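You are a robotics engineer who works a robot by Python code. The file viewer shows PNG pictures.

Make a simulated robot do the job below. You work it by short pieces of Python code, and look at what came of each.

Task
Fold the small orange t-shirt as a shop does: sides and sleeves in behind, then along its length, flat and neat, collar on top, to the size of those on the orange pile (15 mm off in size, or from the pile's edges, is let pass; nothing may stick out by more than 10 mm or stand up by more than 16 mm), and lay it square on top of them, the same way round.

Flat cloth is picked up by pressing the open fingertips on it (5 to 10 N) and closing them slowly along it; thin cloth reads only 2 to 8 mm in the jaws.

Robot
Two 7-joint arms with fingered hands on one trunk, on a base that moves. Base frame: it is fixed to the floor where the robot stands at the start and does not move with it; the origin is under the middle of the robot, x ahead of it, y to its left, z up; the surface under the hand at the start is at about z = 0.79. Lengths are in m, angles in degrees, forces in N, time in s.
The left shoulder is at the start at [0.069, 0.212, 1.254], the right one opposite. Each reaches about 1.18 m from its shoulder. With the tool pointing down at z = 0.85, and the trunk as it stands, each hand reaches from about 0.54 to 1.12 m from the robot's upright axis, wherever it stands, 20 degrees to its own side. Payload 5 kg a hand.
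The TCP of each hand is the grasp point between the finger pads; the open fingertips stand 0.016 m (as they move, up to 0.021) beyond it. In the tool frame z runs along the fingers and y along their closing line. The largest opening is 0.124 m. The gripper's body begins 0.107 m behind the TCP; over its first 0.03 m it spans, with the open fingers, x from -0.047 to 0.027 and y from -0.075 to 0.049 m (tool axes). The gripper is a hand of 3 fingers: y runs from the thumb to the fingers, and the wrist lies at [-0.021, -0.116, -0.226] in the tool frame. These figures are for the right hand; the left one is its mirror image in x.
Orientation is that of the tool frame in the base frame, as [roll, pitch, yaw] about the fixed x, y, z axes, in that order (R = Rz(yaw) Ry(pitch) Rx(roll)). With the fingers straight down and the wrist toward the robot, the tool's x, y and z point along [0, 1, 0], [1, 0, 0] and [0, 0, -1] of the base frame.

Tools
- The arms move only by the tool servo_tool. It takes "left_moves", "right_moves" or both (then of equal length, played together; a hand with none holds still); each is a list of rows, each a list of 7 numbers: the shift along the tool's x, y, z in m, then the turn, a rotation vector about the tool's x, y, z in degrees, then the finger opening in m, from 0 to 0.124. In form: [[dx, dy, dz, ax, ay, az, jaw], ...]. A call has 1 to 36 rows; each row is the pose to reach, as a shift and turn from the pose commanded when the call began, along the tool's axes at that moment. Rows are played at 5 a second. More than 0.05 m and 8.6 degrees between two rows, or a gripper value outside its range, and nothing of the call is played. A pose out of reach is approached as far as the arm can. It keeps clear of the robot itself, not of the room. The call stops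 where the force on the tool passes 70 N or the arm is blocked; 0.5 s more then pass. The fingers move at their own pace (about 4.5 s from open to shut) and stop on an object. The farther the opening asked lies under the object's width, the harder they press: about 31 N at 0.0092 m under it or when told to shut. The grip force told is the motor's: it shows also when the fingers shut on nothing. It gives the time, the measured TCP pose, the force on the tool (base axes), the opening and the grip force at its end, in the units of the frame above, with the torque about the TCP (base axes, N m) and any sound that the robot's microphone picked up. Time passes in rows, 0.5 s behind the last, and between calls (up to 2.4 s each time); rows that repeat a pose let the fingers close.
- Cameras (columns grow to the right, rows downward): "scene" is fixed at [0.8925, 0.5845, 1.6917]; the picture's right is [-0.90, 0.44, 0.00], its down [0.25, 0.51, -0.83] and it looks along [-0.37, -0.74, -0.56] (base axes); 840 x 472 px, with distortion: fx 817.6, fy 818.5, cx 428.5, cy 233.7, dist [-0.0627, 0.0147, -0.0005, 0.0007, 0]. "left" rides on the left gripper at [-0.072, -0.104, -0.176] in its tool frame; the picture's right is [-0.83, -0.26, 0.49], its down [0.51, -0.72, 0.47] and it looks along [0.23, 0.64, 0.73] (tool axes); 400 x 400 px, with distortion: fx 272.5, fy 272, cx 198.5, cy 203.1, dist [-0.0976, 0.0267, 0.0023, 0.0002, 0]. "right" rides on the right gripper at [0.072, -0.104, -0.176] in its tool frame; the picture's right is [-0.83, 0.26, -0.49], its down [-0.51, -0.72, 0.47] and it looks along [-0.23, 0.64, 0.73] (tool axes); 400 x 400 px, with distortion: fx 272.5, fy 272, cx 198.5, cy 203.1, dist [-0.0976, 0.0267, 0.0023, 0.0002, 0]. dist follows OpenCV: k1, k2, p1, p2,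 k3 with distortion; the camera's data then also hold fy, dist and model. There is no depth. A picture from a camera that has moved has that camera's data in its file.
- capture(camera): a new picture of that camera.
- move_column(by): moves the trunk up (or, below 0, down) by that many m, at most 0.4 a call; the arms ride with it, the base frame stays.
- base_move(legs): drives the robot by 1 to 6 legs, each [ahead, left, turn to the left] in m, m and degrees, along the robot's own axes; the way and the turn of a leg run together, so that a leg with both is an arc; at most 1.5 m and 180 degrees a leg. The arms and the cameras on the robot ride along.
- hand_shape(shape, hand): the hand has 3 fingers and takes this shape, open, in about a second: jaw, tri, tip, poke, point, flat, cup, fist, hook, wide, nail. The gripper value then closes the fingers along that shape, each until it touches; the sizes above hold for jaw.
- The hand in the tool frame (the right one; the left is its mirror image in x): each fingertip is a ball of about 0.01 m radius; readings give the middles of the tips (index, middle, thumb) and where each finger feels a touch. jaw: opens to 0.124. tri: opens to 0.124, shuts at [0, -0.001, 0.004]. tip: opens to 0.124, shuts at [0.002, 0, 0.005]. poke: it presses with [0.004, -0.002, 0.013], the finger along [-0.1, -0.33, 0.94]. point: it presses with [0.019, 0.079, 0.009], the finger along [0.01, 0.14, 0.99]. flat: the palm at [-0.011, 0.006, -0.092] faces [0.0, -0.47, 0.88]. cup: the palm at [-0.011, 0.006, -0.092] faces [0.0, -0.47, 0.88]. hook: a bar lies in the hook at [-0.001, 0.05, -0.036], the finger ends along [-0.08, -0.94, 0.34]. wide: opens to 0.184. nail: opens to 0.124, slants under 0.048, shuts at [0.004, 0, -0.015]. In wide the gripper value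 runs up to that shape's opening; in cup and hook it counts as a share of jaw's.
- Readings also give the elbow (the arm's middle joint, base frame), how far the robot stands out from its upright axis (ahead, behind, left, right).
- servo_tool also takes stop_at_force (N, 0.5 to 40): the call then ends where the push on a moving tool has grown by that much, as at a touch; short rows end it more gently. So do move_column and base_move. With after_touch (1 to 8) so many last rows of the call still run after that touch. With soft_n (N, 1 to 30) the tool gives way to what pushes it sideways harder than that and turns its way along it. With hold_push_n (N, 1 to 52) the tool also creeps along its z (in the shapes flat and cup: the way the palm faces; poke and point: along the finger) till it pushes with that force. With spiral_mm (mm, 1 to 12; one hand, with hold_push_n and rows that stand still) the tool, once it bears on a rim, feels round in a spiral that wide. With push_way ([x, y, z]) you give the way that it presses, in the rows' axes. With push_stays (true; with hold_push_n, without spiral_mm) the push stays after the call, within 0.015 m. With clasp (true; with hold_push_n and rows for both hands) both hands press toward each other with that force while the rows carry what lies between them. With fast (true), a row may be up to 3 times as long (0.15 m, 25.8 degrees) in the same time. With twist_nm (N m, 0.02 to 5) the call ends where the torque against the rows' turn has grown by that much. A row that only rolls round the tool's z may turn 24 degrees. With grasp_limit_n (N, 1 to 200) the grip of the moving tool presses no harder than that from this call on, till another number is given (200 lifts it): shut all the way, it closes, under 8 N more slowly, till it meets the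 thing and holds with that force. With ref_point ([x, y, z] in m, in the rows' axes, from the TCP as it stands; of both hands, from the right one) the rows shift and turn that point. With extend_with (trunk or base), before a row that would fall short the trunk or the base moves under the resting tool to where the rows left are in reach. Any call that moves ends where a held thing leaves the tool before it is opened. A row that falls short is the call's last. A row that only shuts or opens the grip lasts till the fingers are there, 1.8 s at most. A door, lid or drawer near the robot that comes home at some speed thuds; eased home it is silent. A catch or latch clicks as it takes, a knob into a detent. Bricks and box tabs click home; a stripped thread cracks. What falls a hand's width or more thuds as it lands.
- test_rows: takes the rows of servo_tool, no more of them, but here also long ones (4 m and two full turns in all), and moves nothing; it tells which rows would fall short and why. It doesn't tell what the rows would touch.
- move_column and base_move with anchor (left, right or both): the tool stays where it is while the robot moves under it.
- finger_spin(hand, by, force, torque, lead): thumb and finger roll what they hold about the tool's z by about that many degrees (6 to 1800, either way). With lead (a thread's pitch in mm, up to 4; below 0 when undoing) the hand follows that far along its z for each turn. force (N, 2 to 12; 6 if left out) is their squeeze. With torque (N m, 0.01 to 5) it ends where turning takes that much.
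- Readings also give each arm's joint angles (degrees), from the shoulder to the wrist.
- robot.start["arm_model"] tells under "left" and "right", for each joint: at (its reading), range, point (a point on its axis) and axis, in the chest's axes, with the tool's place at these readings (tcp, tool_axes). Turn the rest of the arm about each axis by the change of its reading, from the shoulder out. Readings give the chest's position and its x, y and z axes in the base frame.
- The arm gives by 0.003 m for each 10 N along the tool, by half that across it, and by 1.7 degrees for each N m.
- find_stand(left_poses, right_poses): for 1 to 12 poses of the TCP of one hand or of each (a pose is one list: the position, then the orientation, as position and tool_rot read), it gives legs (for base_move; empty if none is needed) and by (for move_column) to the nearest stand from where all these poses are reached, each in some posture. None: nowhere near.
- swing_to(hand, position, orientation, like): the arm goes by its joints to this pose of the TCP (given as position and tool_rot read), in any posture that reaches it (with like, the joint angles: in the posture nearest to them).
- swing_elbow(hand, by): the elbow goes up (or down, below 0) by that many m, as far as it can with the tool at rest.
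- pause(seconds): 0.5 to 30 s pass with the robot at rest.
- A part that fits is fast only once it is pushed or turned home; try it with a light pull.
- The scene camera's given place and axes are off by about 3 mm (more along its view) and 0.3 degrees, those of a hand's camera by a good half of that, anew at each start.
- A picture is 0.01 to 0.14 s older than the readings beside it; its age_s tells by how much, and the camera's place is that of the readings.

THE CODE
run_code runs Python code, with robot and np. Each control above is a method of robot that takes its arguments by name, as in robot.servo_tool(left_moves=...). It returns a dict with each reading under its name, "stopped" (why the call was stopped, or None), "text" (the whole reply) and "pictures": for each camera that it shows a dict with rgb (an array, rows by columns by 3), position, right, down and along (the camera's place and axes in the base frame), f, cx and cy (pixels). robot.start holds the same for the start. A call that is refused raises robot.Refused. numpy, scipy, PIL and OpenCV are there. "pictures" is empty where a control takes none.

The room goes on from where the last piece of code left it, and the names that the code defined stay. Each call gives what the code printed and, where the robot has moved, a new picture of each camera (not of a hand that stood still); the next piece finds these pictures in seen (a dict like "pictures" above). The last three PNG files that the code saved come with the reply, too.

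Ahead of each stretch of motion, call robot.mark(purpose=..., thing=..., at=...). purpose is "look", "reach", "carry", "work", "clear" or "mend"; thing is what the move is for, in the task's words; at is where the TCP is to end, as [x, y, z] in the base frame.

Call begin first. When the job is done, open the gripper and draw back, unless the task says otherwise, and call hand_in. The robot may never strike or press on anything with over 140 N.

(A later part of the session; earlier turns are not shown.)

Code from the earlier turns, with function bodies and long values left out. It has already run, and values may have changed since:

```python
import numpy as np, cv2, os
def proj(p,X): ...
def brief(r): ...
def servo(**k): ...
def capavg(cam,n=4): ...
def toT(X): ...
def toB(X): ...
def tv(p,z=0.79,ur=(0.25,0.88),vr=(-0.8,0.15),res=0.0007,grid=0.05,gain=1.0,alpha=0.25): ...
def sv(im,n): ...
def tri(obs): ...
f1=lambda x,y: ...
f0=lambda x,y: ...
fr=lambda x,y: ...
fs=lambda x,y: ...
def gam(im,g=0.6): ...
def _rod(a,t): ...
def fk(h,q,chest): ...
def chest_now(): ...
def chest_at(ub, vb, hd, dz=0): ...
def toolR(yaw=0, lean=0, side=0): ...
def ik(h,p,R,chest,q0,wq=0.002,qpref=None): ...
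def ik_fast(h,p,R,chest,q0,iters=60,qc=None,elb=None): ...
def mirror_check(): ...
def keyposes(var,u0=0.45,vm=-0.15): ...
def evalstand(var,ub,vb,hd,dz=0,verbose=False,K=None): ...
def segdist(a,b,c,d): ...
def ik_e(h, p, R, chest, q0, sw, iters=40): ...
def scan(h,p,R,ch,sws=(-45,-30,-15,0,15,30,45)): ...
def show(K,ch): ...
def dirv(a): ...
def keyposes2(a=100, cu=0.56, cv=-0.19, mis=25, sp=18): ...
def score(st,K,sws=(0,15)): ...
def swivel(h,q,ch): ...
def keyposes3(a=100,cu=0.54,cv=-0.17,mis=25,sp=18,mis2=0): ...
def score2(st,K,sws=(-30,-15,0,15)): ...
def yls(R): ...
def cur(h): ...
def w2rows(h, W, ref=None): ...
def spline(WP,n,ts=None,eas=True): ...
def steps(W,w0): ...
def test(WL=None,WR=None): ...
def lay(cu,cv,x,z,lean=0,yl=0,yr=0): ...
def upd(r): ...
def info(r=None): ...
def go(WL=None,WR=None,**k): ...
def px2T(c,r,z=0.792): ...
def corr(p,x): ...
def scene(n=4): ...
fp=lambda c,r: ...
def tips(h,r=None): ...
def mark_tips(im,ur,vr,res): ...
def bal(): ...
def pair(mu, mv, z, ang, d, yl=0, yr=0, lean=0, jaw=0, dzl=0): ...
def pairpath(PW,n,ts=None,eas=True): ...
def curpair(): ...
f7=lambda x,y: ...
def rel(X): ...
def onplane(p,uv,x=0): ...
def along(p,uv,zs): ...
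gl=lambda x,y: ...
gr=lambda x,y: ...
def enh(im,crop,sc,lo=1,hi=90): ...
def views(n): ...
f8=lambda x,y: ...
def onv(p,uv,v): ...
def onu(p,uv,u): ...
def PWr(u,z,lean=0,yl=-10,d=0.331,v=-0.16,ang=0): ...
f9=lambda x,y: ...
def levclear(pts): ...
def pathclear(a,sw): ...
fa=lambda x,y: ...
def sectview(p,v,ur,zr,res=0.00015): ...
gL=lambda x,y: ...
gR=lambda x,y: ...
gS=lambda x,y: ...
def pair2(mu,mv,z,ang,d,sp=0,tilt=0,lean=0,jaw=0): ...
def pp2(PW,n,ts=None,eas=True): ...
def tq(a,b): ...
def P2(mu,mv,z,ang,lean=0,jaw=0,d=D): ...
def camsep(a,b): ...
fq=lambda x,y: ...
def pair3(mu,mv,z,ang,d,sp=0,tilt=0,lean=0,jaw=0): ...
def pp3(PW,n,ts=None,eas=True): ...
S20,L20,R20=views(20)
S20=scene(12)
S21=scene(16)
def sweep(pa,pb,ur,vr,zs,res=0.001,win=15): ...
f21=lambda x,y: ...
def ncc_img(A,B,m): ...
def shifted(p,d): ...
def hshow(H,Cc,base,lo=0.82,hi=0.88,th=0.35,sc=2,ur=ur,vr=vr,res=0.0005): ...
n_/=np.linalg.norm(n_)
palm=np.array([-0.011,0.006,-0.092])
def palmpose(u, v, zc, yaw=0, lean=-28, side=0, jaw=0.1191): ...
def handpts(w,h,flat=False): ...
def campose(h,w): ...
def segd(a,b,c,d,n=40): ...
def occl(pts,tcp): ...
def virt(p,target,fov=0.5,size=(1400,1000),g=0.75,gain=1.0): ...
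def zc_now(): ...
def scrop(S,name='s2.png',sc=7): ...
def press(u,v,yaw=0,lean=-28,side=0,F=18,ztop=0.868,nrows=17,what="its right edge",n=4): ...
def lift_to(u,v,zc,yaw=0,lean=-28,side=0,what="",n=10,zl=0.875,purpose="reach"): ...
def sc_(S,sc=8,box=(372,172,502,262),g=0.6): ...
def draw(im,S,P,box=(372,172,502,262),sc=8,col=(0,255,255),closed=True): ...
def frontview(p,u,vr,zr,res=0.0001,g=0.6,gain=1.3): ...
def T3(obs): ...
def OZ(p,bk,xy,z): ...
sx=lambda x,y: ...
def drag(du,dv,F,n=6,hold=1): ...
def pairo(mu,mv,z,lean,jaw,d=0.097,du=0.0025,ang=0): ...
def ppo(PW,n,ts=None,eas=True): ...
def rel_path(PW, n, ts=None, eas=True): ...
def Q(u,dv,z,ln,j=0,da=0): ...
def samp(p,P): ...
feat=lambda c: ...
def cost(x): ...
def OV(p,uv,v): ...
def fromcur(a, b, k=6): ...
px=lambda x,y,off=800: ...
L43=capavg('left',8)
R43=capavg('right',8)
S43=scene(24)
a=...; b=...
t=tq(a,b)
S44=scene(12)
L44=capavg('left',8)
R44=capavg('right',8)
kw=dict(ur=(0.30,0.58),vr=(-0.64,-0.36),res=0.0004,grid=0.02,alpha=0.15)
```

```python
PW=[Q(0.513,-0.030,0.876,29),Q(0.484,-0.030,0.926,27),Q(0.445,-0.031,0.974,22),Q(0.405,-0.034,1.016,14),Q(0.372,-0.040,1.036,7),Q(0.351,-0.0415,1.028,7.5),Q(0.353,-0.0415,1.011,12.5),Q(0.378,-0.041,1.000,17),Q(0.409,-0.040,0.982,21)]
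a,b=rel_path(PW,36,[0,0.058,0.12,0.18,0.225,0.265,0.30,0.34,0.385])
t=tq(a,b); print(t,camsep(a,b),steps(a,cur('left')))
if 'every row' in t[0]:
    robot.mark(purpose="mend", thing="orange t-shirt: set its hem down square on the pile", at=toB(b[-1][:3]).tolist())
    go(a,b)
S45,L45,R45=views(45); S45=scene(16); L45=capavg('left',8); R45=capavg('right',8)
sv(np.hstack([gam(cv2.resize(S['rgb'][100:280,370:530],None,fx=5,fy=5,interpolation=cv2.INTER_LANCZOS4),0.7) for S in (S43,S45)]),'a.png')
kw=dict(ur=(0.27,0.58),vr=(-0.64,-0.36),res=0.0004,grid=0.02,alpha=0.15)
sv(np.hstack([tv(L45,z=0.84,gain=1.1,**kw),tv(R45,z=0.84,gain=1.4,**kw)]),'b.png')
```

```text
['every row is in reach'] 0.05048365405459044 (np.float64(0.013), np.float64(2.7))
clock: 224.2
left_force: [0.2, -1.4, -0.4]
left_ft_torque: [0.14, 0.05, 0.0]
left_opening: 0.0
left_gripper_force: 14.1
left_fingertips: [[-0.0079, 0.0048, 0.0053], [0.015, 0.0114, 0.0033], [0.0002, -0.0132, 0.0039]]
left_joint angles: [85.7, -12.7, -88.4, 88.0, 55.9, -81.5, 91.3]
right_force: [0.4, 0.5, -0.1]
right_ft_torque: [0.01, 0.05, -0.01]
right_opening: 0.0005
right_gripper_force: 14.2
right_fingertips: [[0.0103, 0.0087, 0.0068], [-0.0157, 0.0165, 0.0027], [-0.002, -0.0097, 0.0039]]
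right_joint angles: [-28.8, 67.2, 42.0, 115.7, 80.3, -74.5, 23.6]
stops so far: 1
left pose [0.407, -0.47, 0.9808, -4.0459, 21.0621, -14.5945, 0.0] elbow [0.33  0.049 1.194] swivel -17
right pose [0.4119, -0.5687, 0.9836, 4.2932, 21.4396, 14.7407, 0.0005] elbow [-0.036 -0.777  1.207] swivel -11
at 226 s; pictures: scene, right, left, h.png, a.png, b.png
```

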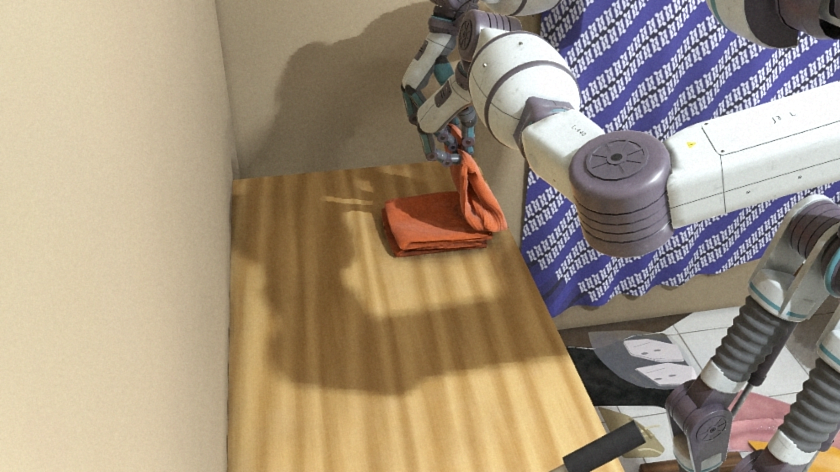

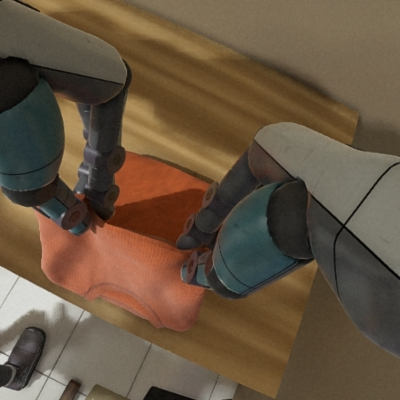

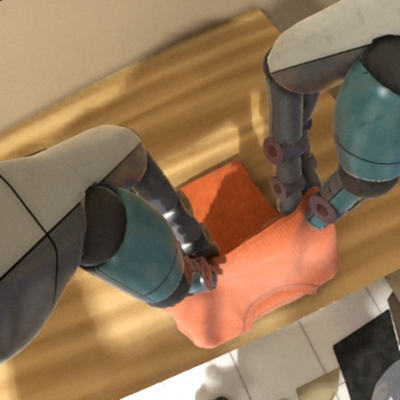

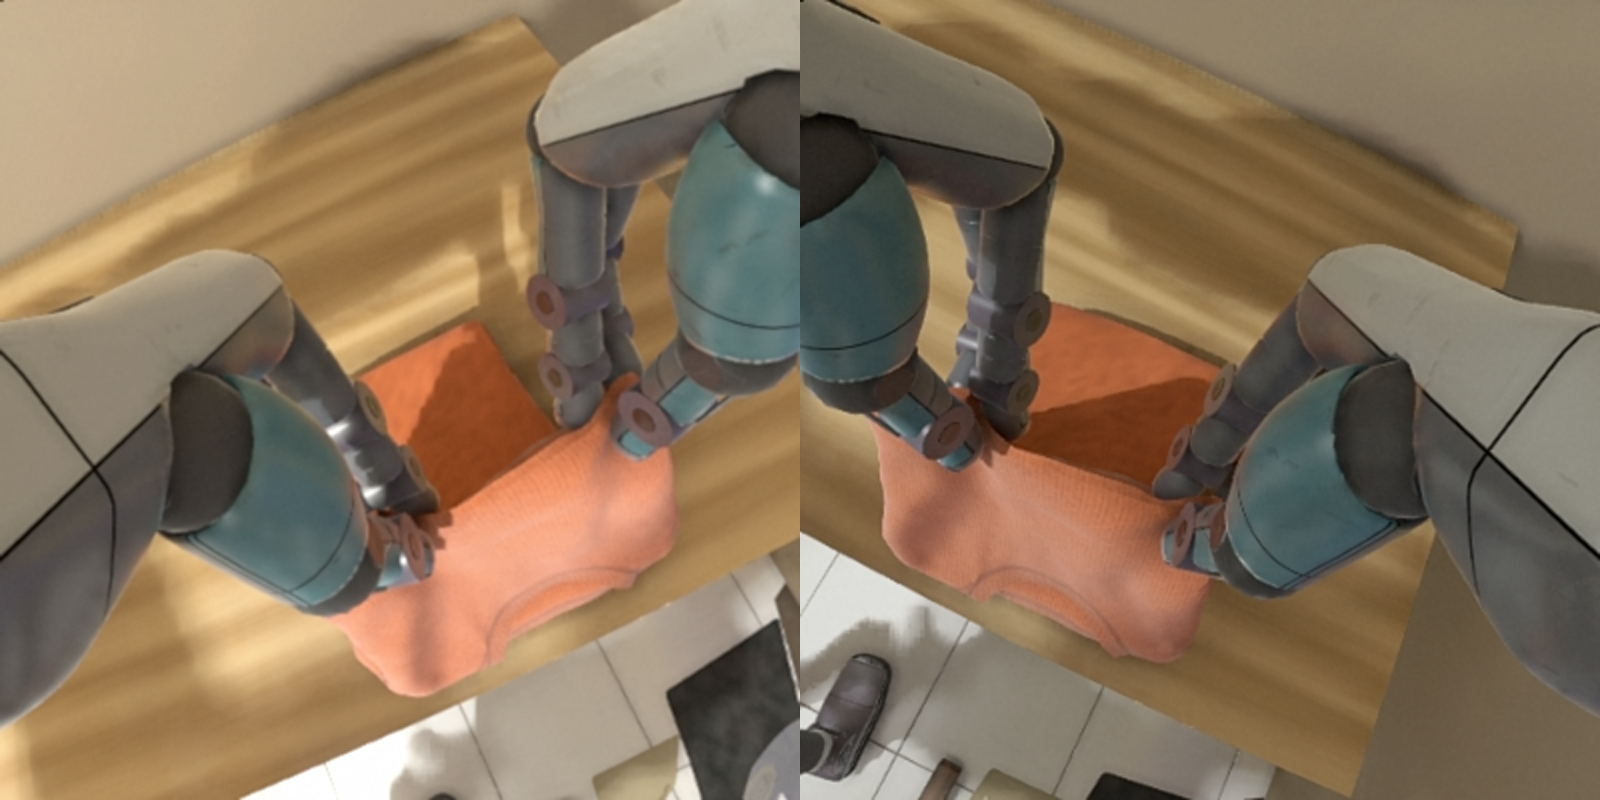

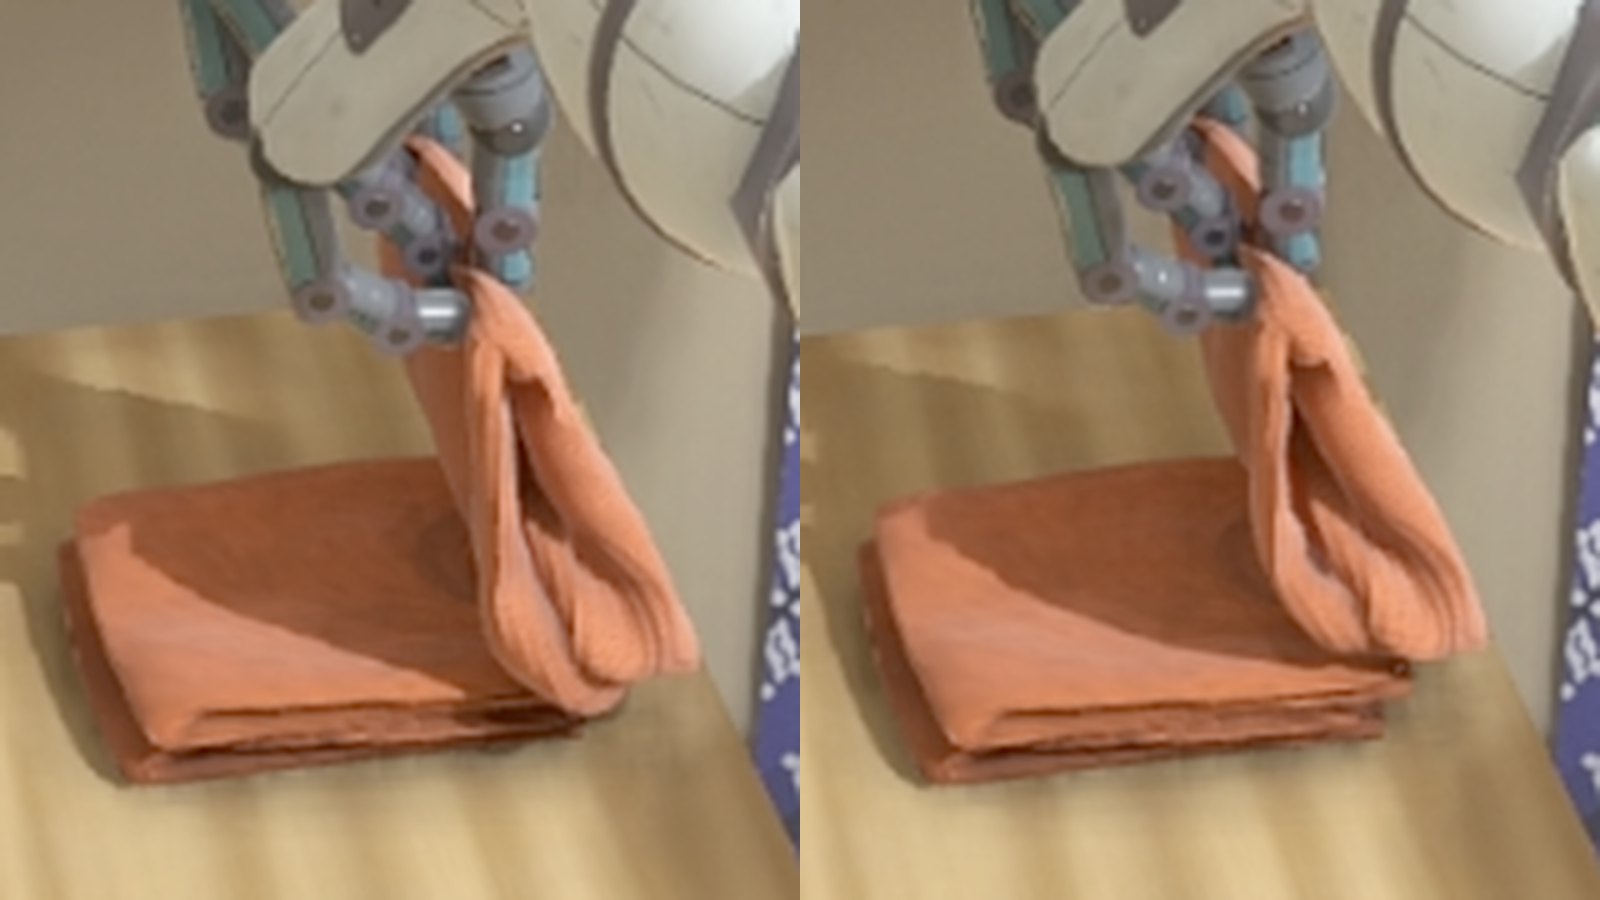

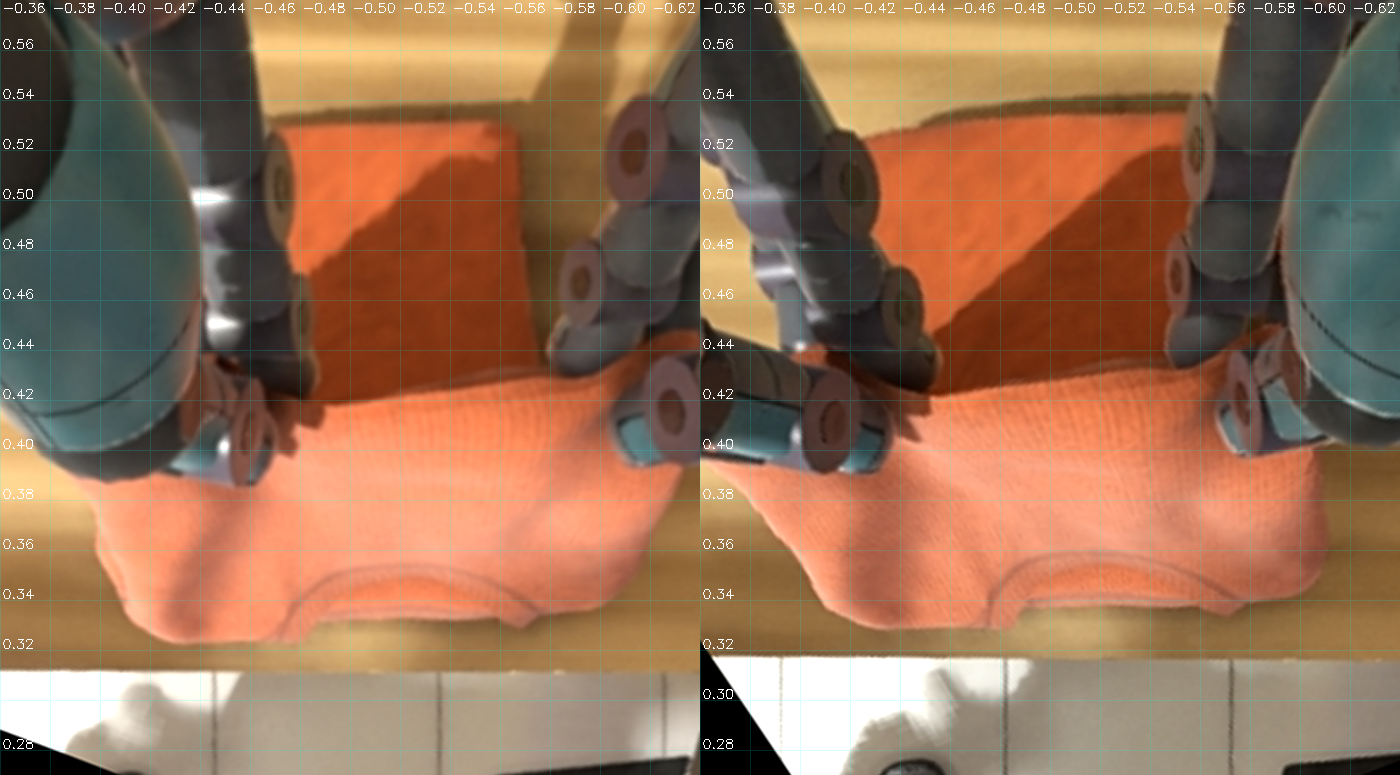

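```python
a,b=rel_path([Q(0.409,-0.040,0.982,21),Q(0.416,-0.029,0.980,22),Q(0.451,-0.027,0.954,25),Q(0.491,-0.028,0.911,28),Q(0.516,-0.029,0.875,29)],22,[0,0.03,0.075,0.133,0.176])
t=tq(a,b); print(t,camsep(a,b),steps(a,cur('left')))
if 'every row' in t[0]:
    robot.mark(purpose="carry", thing="orange t-shirt: lay it square on the pile", at=toB([0.527,-0.558,0.86]).tolist())
    go(a,b)
S46,L46,R46=views(46); S46=scene(12); L46=capavg('left',8); R46=capavg('right',8)
sv(np.hstack([gam(cv2.resize(S['rgb'][150:280,360:520],None,fx=5,fy=5,interpolation=cv2.INTER_LANCZOS4),0.7) for S in (S44,S46)]),'a.png')
kw=dict(ur=(0.30,0.58),vr=(-0.64,-0.36),res=0.0004,grid=0.02,alpha=0.15)
sv(np.hstack([tv(L46,z=0.845,gain=1.0,**kw),tv(R46,z=0.845,gain=1.3,**kw)]),'b.png')
```

```text
['every row is in reach'] 0.05048498979579696 (np.float64(0.0113), np.float64(0.7))
clock: 230.5
left_force: [0.1, -2.0, -0.3]
left_ft_torque: [0.18, 0.07, -0.02]
left_opening: 0.0
left_gripper_force: 13.7
left_fingertips: [[-0.0079, 0.0048, 0.0053], [0.015, 0.0114, 0.0033], [0.0024, -0.0122, 0.0039]]
left_joint angles: [80.5, -17.3, -87.9, 59.9, 63.1, -71.3, 70.0]
right_force: [0.5, 0.9, -0.2]
right_ft_torque: [0.01, 0.04, -0.01]
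right_opening: 0.0005
right_gripper_force: 13.7
right_fingertips: [[0.0103, 0.0087, 0.0068], [-0.0157, 0.0165, 0.0027], [-0.002, -0.0097, 0.0039]]
right_joint angles: [-43.5, 105.0, 21.4, 93.0, 111.5, -40.4, 16.7]
stops so far: 1
left pose [0.514, -0.4599, 0.8746, -4.5603, 28.9106, -15.3516, 0.0] elbow [0.311 0.008 1.159] swivel -20
right pose [0.5187, -0.5574, 0.8767, 4.6004, 28.9804, 15.5929, 0.0005] elbow [ 0.189 -0.739  1.386] swivel 34
at 231 s; pictures: scene, right, left, h.png, a.png, b.png
```

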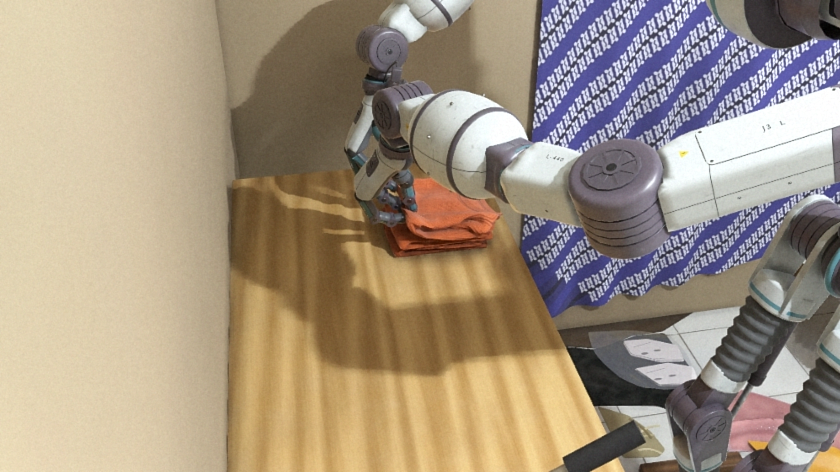

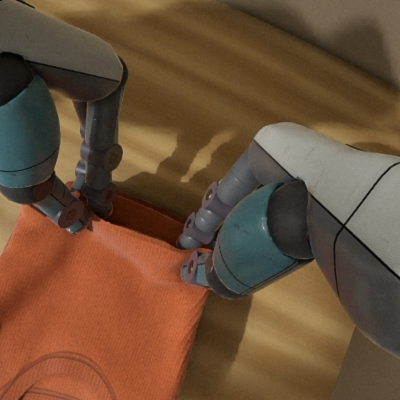

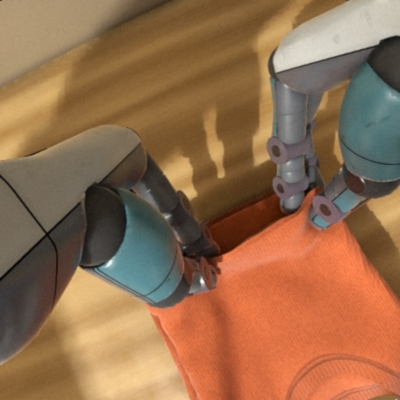

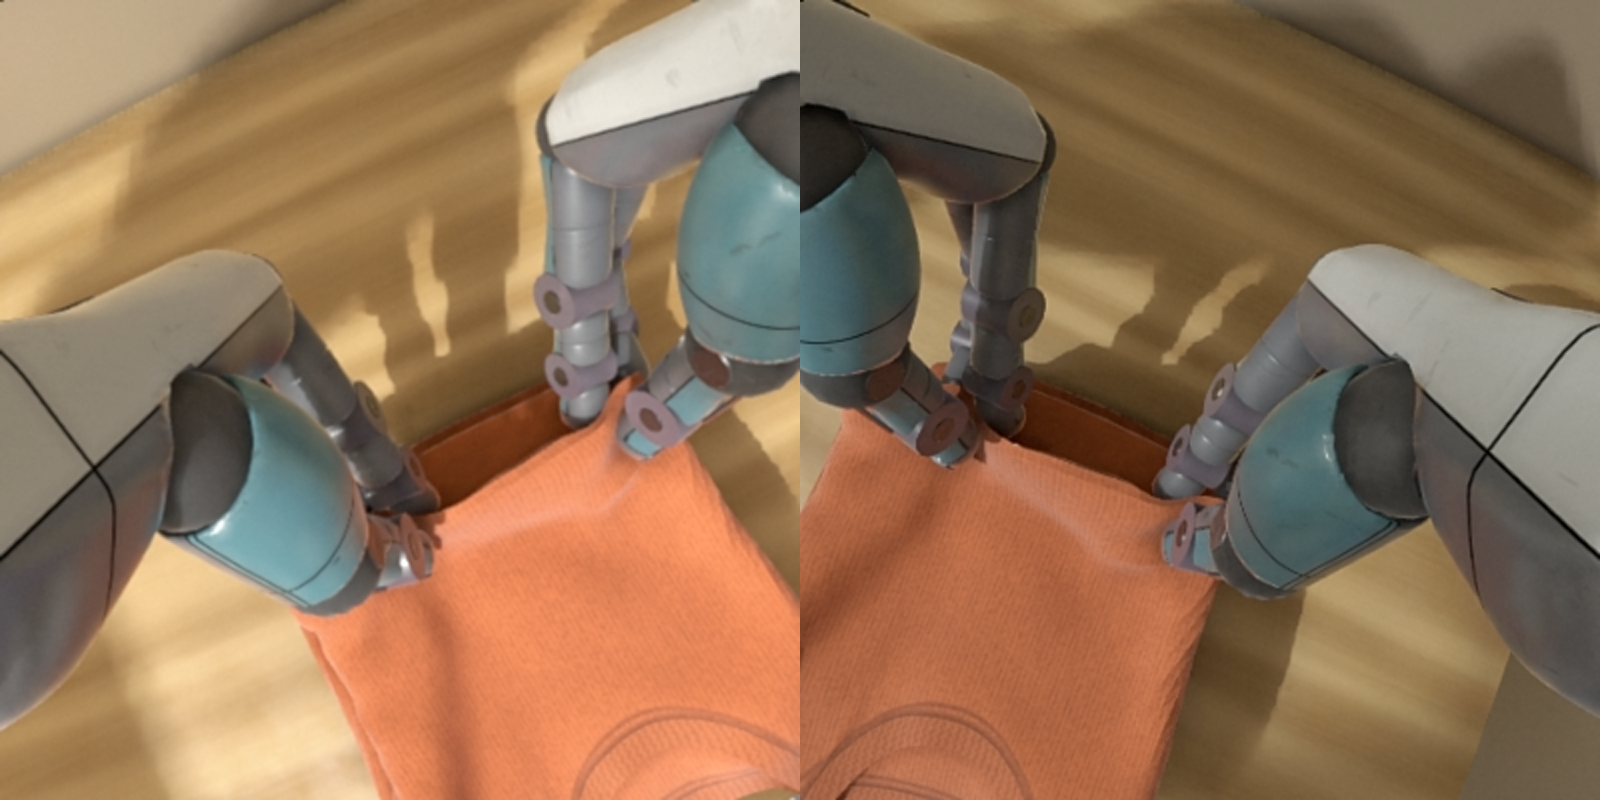

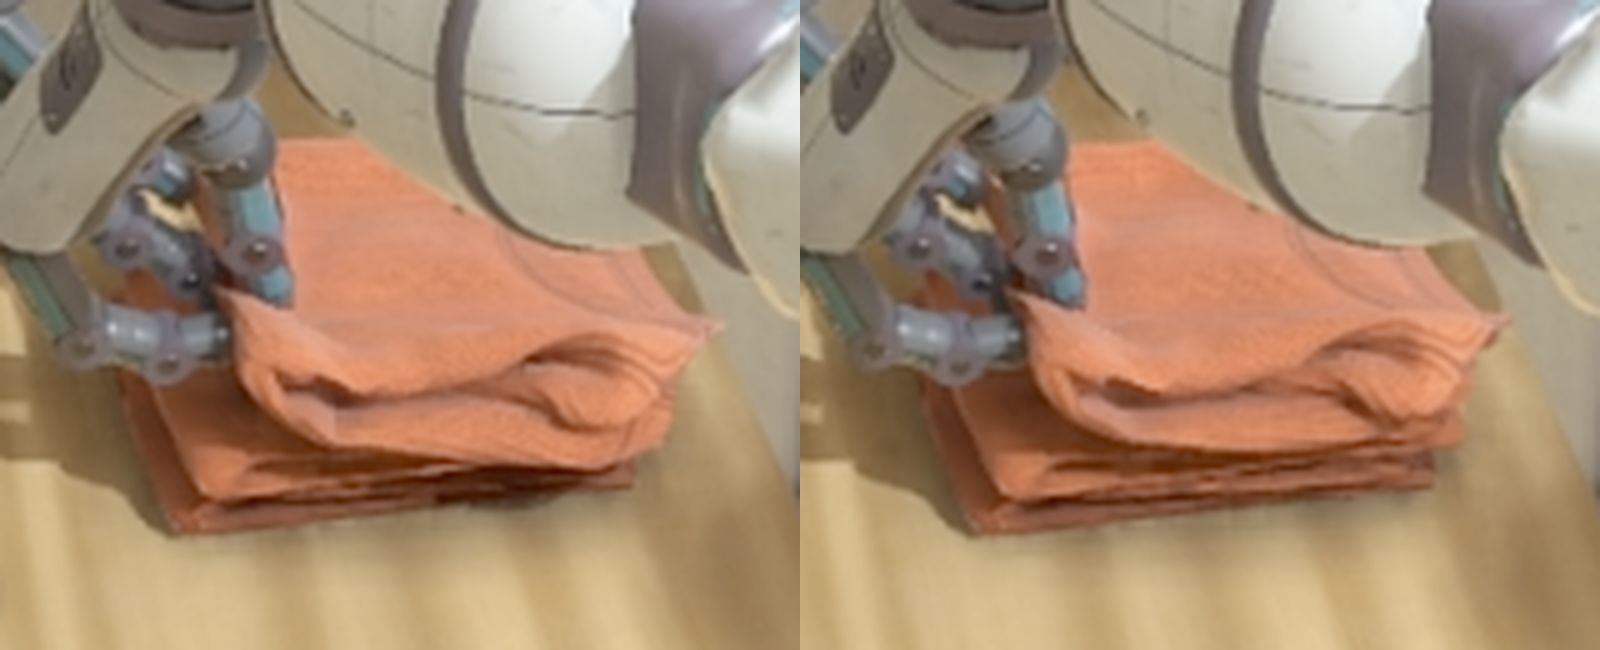

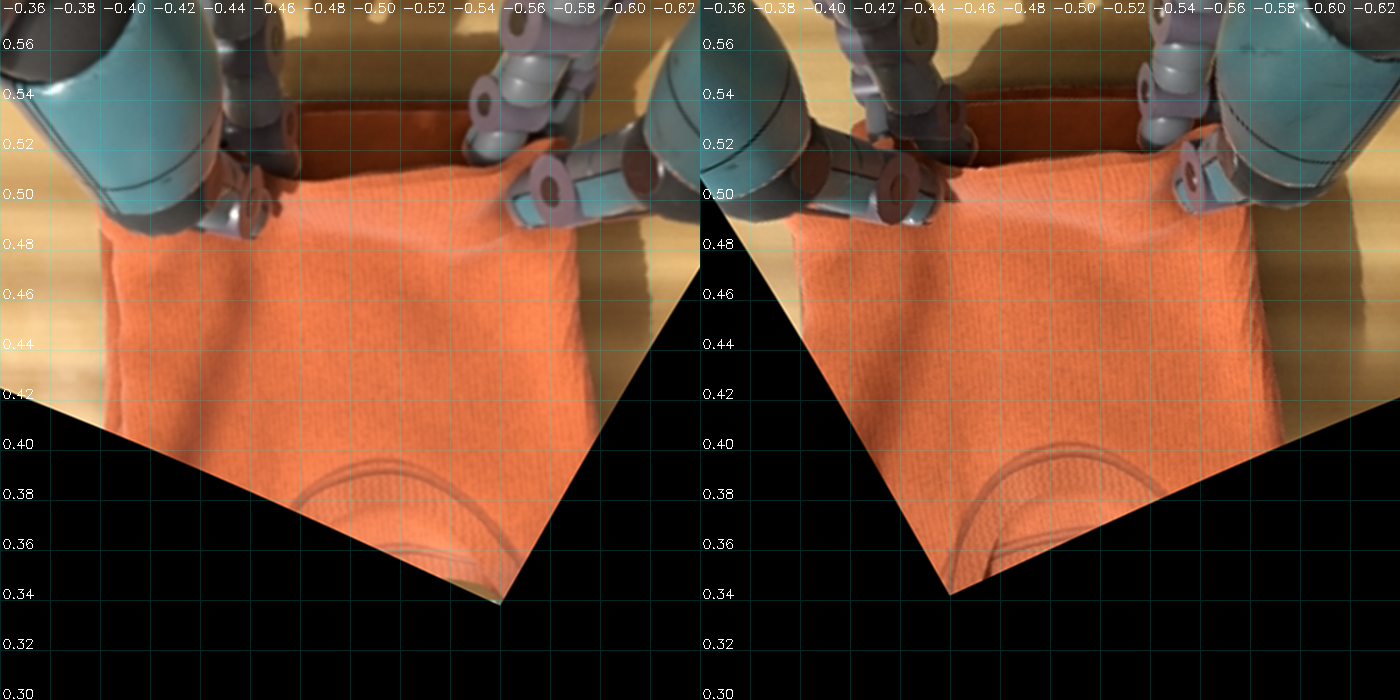

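```python
a,b=rel_path([Q(0.516,-0.029,0.875,29),Q(0.524,-0.030,0.868,29),Q(0.529,-0.0305,0.863,28)],6)
t=tq(a,b); print(t)
if 'every row' in t[0]:
    robot.mark(purpose="carry", thing="orange t-shirt: lay it square on the pile", at=toB(b[-1][:3]).tolist())
    go(a,b)
S47,L47,R47=views(47); S47=scene(12); L47=capavg('left',8); R47=capavg('right',8)
sv(np.hstack([gam(cv2.resize(S['rgb'][150:280,360:520],None,fx=5,fy=5,interpolation=cv2.INTER_LANCZOS4),0.7) for S in (S46,S47)]),'a.png')
kw=dict(ur=(0.30,0.58),vr=(-0.64,-0.36),res=0.0004,grid=0.02,alpha=0.15)
sv(np.hstack([tv(L47,z=0.845,gain=1.0,**kw),tv(R47,z=0.845,gain=1.3,**kw)]),'b.png')
```

```text
['every row is in reach']
clock: 232.1
left_force: [-0.1, -2.0, -0.3]
left_ft_torque: [0.14, 0.08, -0.02]
left_opening: 0.0
left_gripper_force: 14.7
left_fingertips: [[-0.0079, 0.0048, 0.0053], [0.015, 0.0114, 0.0033], [0.001, -0.013, 0.0041]]
left_joint angles: [79.8, -18.3, -88.0, 56.6, 62.4, -69.7, 68.4]
right_force: [0.6, 1.5, 0.1]
right_ft_torque: [-0.01, 0.07, -0.02]
right_opening: 0.0003
right_gripper_force: 13.6
right_fingertips: [[0.0103, 0.0087, 0.0068], [-0.0157, 0.0165, 0.0027], [-0.002, -0.0097, 0.0039]]
right_joint angles: [-47.0, 106.8, 22.7, 91.0, 113.2, -37.7, 15.2]
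stops so far: 1
left pose [0.5258, -0.4614, 0.8623, -4.2564, 28.2096, -15.4761, 0.0] elbow [ 3.080e-01 -1.000e-03  1.156e+00] swivel -20
right pose [0.5306, -0.5603, 0.8637, 4.2261, 27.8744, 14.9706, 0.0003] elbow [ 0.202 -0.732  1.385] swivel 37
at 232 s; pictures: scene, right, left, h.png, a.png, b.png
```

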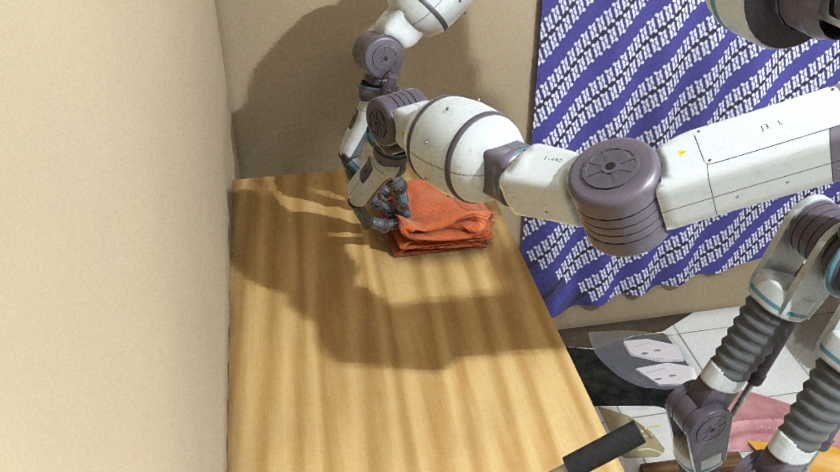

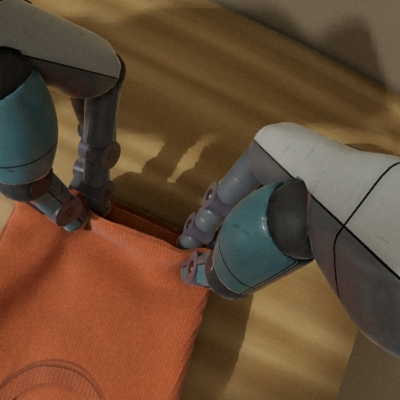

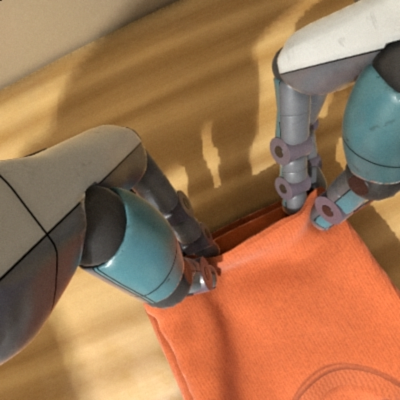

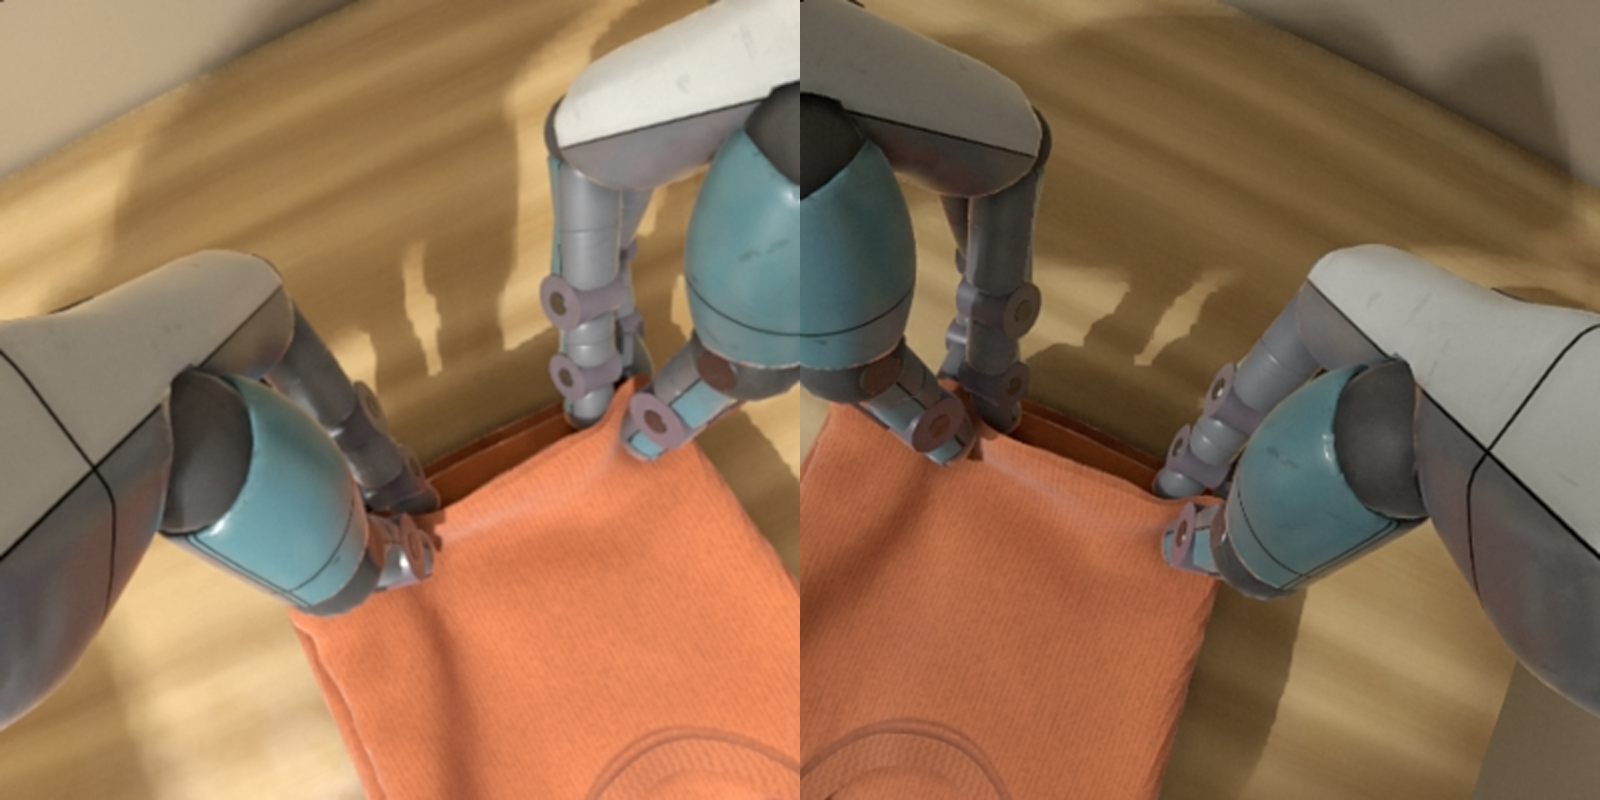

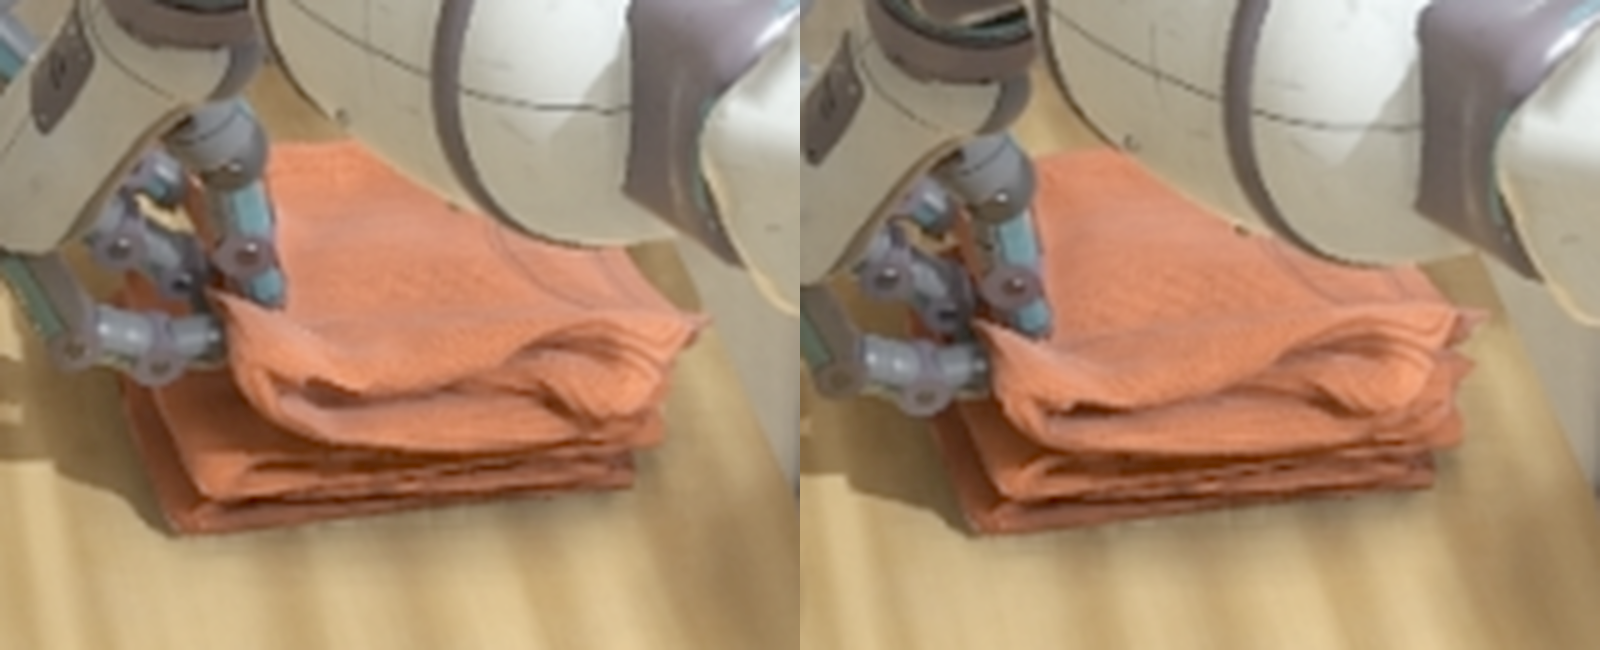

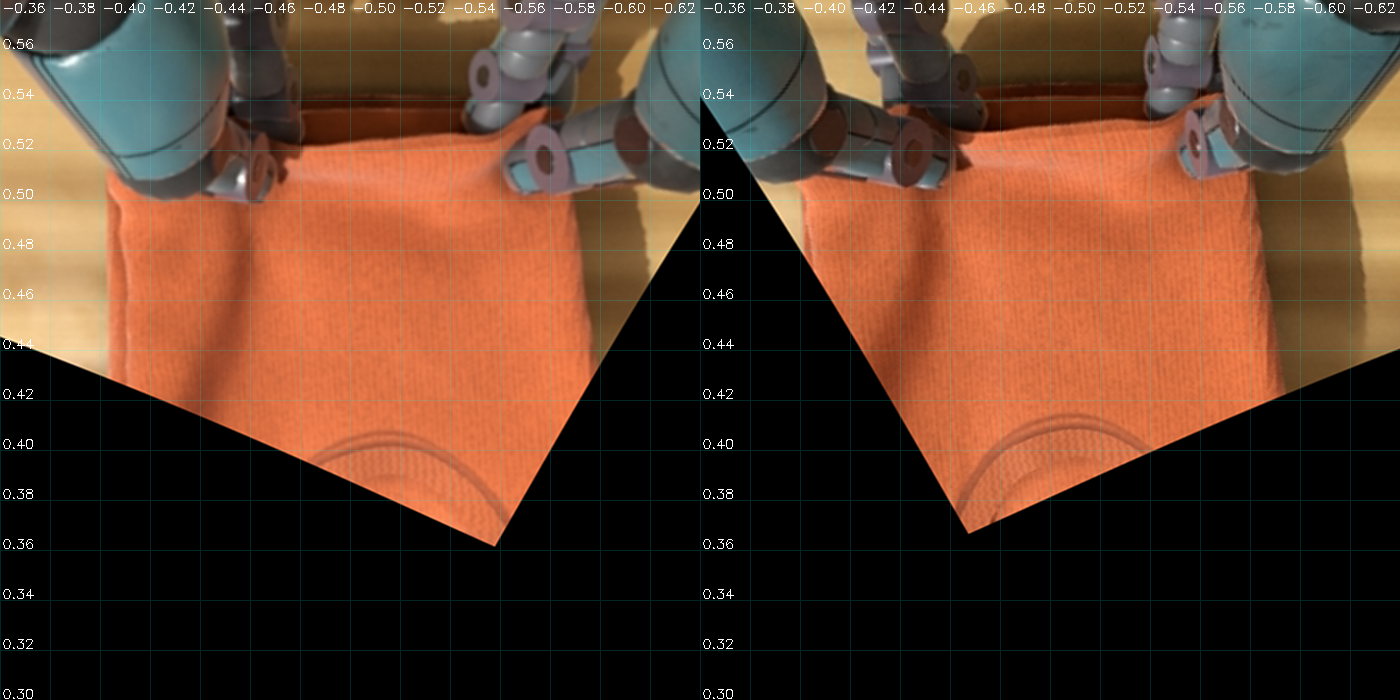

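```python
C4=np.array([[0.34,-0.405,0.845],[0.55,-0.405,0.845],[0.55,-0.59,0.845],[0.34,-0.59,0.845]])
for w in ([0.49,-0.37,0.97,-10,22,-10],[0.47,-0.36,0.97,-15,22,-12],[0.46,-0.36,0.99,-10,22,-14],[0.46,-0.35,0.99,-15,25,-14],[0.44,-0.355,0.99,-10,18,-14]):
    w=np.array(w,float); p=campose('left',w); print(w,toT(p['position']).round(3),proj(p,toB(C4)).round().astype(int).tolist())
    wr=w*[1,-1,1,-1,1,-1]+[0,-0.995,0,0,0,0]; p=campose('right',wr); print('   ',toT(p['position']).round(3),proj(p,toB(C4)).round().astype(int).tolist())
# palm-down poses for squaring
def palmposeL(u,v,zc,yaw=0,lean=-28,side=0,jaw=0.124):
    R=toolR(yaw,lean,side); P=toB([u,v,zc])-R.apply(n_)*0.015
    return np.r_[toT(P-R.apply(palm*[-1,1,1])),yaw,lean,side,jaw]
w=palmposeL(0.425,-0.355,0.825,10)
for sw in (-40,-25,-15,0,15,30):
    best=None
    for q0_ in ([80,-10,-88,60,62,-70,68],[60,20,-90,110,0,-30,60],[-24,46,3,126,-24,-36,71]):
        q,err,mg,pts=ik_e('left',toB(w[:3]),toolR(*w[3:6]),chest_now(),q0_,sw)
        if err<0.002 and (best is None or mg.min()>best[1]): best=(q,mg.min(),pts)
    if best: print(sw,best[0].round(),round(best[1]),'lever %.3f'%levclear(best[2]),toT(best[2][3]).round(2))
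```

```text
[  0.49  -0.37   0.97 -10.    22.   -10.  ] [ 0.455 -0.406  1.182] [[320, 364], [216, 209], [334, 129], [461, 268]]
    [ 0.456 -0.59   1.182] [[-66, 267], [62, 128], [180, 209], [75, 363]]
[  0.47  -0.36   0.97 -15.    22.   -12.  ] [ 0.434 -0.387  1.183] [[318, 335], [206, 195], [314, 112], [441, 233]]
    [ 0.435 -0.609  1.183] [[-45, 232], [82, 112], [189, 194], [77, 335]]
[  0.46  -0.36   0.99 -10.    22.   -14.  ] [ 0.428 -0.384  1.204] [[299, 335], [208, 194], [318, 127], [423, 252]]
    [ 0.429 -0.612  1.204] [[-27, 251], [78, 126], [187, 194], [97, 334]]
[  0.46  -0.35   0.99 -15.    25.   -14.  ] [ 0.437 -0.374  1.205] [[307, 315], [206, 185], [308, 109], [419, 224]]
    [ 0.438 -0.622  1.205] [[-23, 223], [88, 109], [190, 184], [89, 314]]
[  0.44   -0.355   0.99  -10.     18.    -14.   ] [ 0.394 -0.376  1.201] [[297, 326], [207, 189], [314, 125], [422, 243]]
    [ 0.395 -0.62   1.202] [[-26, 242], [82, 124], [188, 189], [99, 326]]
-40 [ 53.  -8. -96.  80. -27. -90.  96.] 15 lever 0.208 [0.17 0.06 0.97]
-25 [  62.  -10. -107.   80.  -15.  -93.  105.] 13 lever 0.171 [0.23 0.05 1.02]
-15 [  68.  -12. -114.   80.   -7.  -95.  112.] 11 lever 0.165 [0.25 0.04 1.05]
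0 [  76.  -16. -123.   80.    5.  -95.  122.] 7 lever 0.184 [0.29 0.02 1.11]
15 [  84.  -22. -132.   80.   17.  -93.  132.] 1 lever 0.232 [ 0.31 -0.02  1.16]
30 [  91.  -29. -141.   80.   28.  -89.  141.] -6 lever 0.296 [ 0.31 -0.07  1.22]
at 232 s; pictures: none, as the robot has not moved
```

```python
a1,b1=rel_path([Q(0.529,-0.0305,0.863,28,0.018),Q(0.534,-0.0305,0.866,28,0.04)],4,eas=False)
a1[:,6]=b1[:,6]=[0.02,0.028,0.035,0.04]
a2,b2=rel_path([Q(0.556,-0.0305,0.880,26,0.042),Q(0.564,-0.030,0.915,22,0.05)],1,eas=False); 
am,bm=rel_path([Q(0.534,-0.0305,0.866,28,0.04),Q(0.556,-0.0305,0.880,26,0.042)],1,eas=False)
hl=np.array([0.46,-0.365,0.99,-10,22,-14,0.09]); hr=np.array([0.463,-0.63,0.99,10,22,14,0.09])
a2[0,1]+=0.012; b2[0,1]-=0.012
A2=spline([a1[-1],am[0],a2[0],hl],17,[0,0.035,0.08,0.21]); B2=spline([b1[-1],bm[0],b2[0],hr],17,[0,0.035,0.08,0.21])
a=np.vstack([a1,A2]); b=np.vstack([b1,B2])
t=tq(a,b); print(t,camsep(a,b),steps(a,cur('left')),pathclear(a,-20))
if 'every row' in t[0]:
    robot.mark(purpose="clear", thing="orange t-shirt", at=toB(hr[:3]).tolist())
    go(a,b)
S48,L48,R48=views(48); S48=scene(16); L48=capavg('left',10); R48=capavg('right',10)
sv(sc_(S48,10,(372,165,512,265),0.7),'a.png')
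kw=dict(ur=(0.31,0.57),vr=(-0.63,-0.37),res=0.0003,grid=0.02,alpha=0.15)
sv(np.hstack([tv(L48,z=0.845,gain=1.0,**kw),tv(R48,z=0.845,gain=1.3,**kw)]),'b.png')
```

```text
['every row is in reach'] 0.050482363471935125 (np.float64(0.0182), np.float64(1.6)) ([214, 222, 196, 154, 114], 4)
clock: 236.9
left_force: [0.1, -1.1, -0.5]
left_ft_torque: [0.16, 0.03, -0.02]
left_opening: 0.09
left_gripper_force: 0.0
left_fingertips: [[-0.009, 0.0544, 0.0054], [0.0163, 0.0535, 0.0044], [0.0002, -0.0549, 0.004]]
left_joint angles: [87.7, -1.7, -85.8, 91.3, 62.0, -79.0, 77.3]
right_force: [0.4, 0.0, -0.2]
right_ft_torque: [0.05, 0.08, 0.02]
right_opening: 0.0905
right_gripper_force: 0.0
right_fingertips: [[0.0084, 0.0542, 0.0053], [-0.0162, 0.054, 0.0049], [-0.0005, -0.0555, 0.0042]]
right_joint angles: [-23.1, 73.4, 37.0, 102.4, 87.3, -74.0, 9.7]
stops so far: 1
left pose [0.4594, -0.3643, 0.99, -10.0093, 21.9994, -13.9327, 0.09] elbow [0.334 0.142 1.204] swivel -15
right pose [0.4628, -0.6301, 0.9896, 9.8108, 21.6898, 14.1181, 0.0905] elbow [ 0.011 -0.782  1.234] swivel -8
at 237 s; pictures: scene, right, left, h.png, a.png, b.png
```

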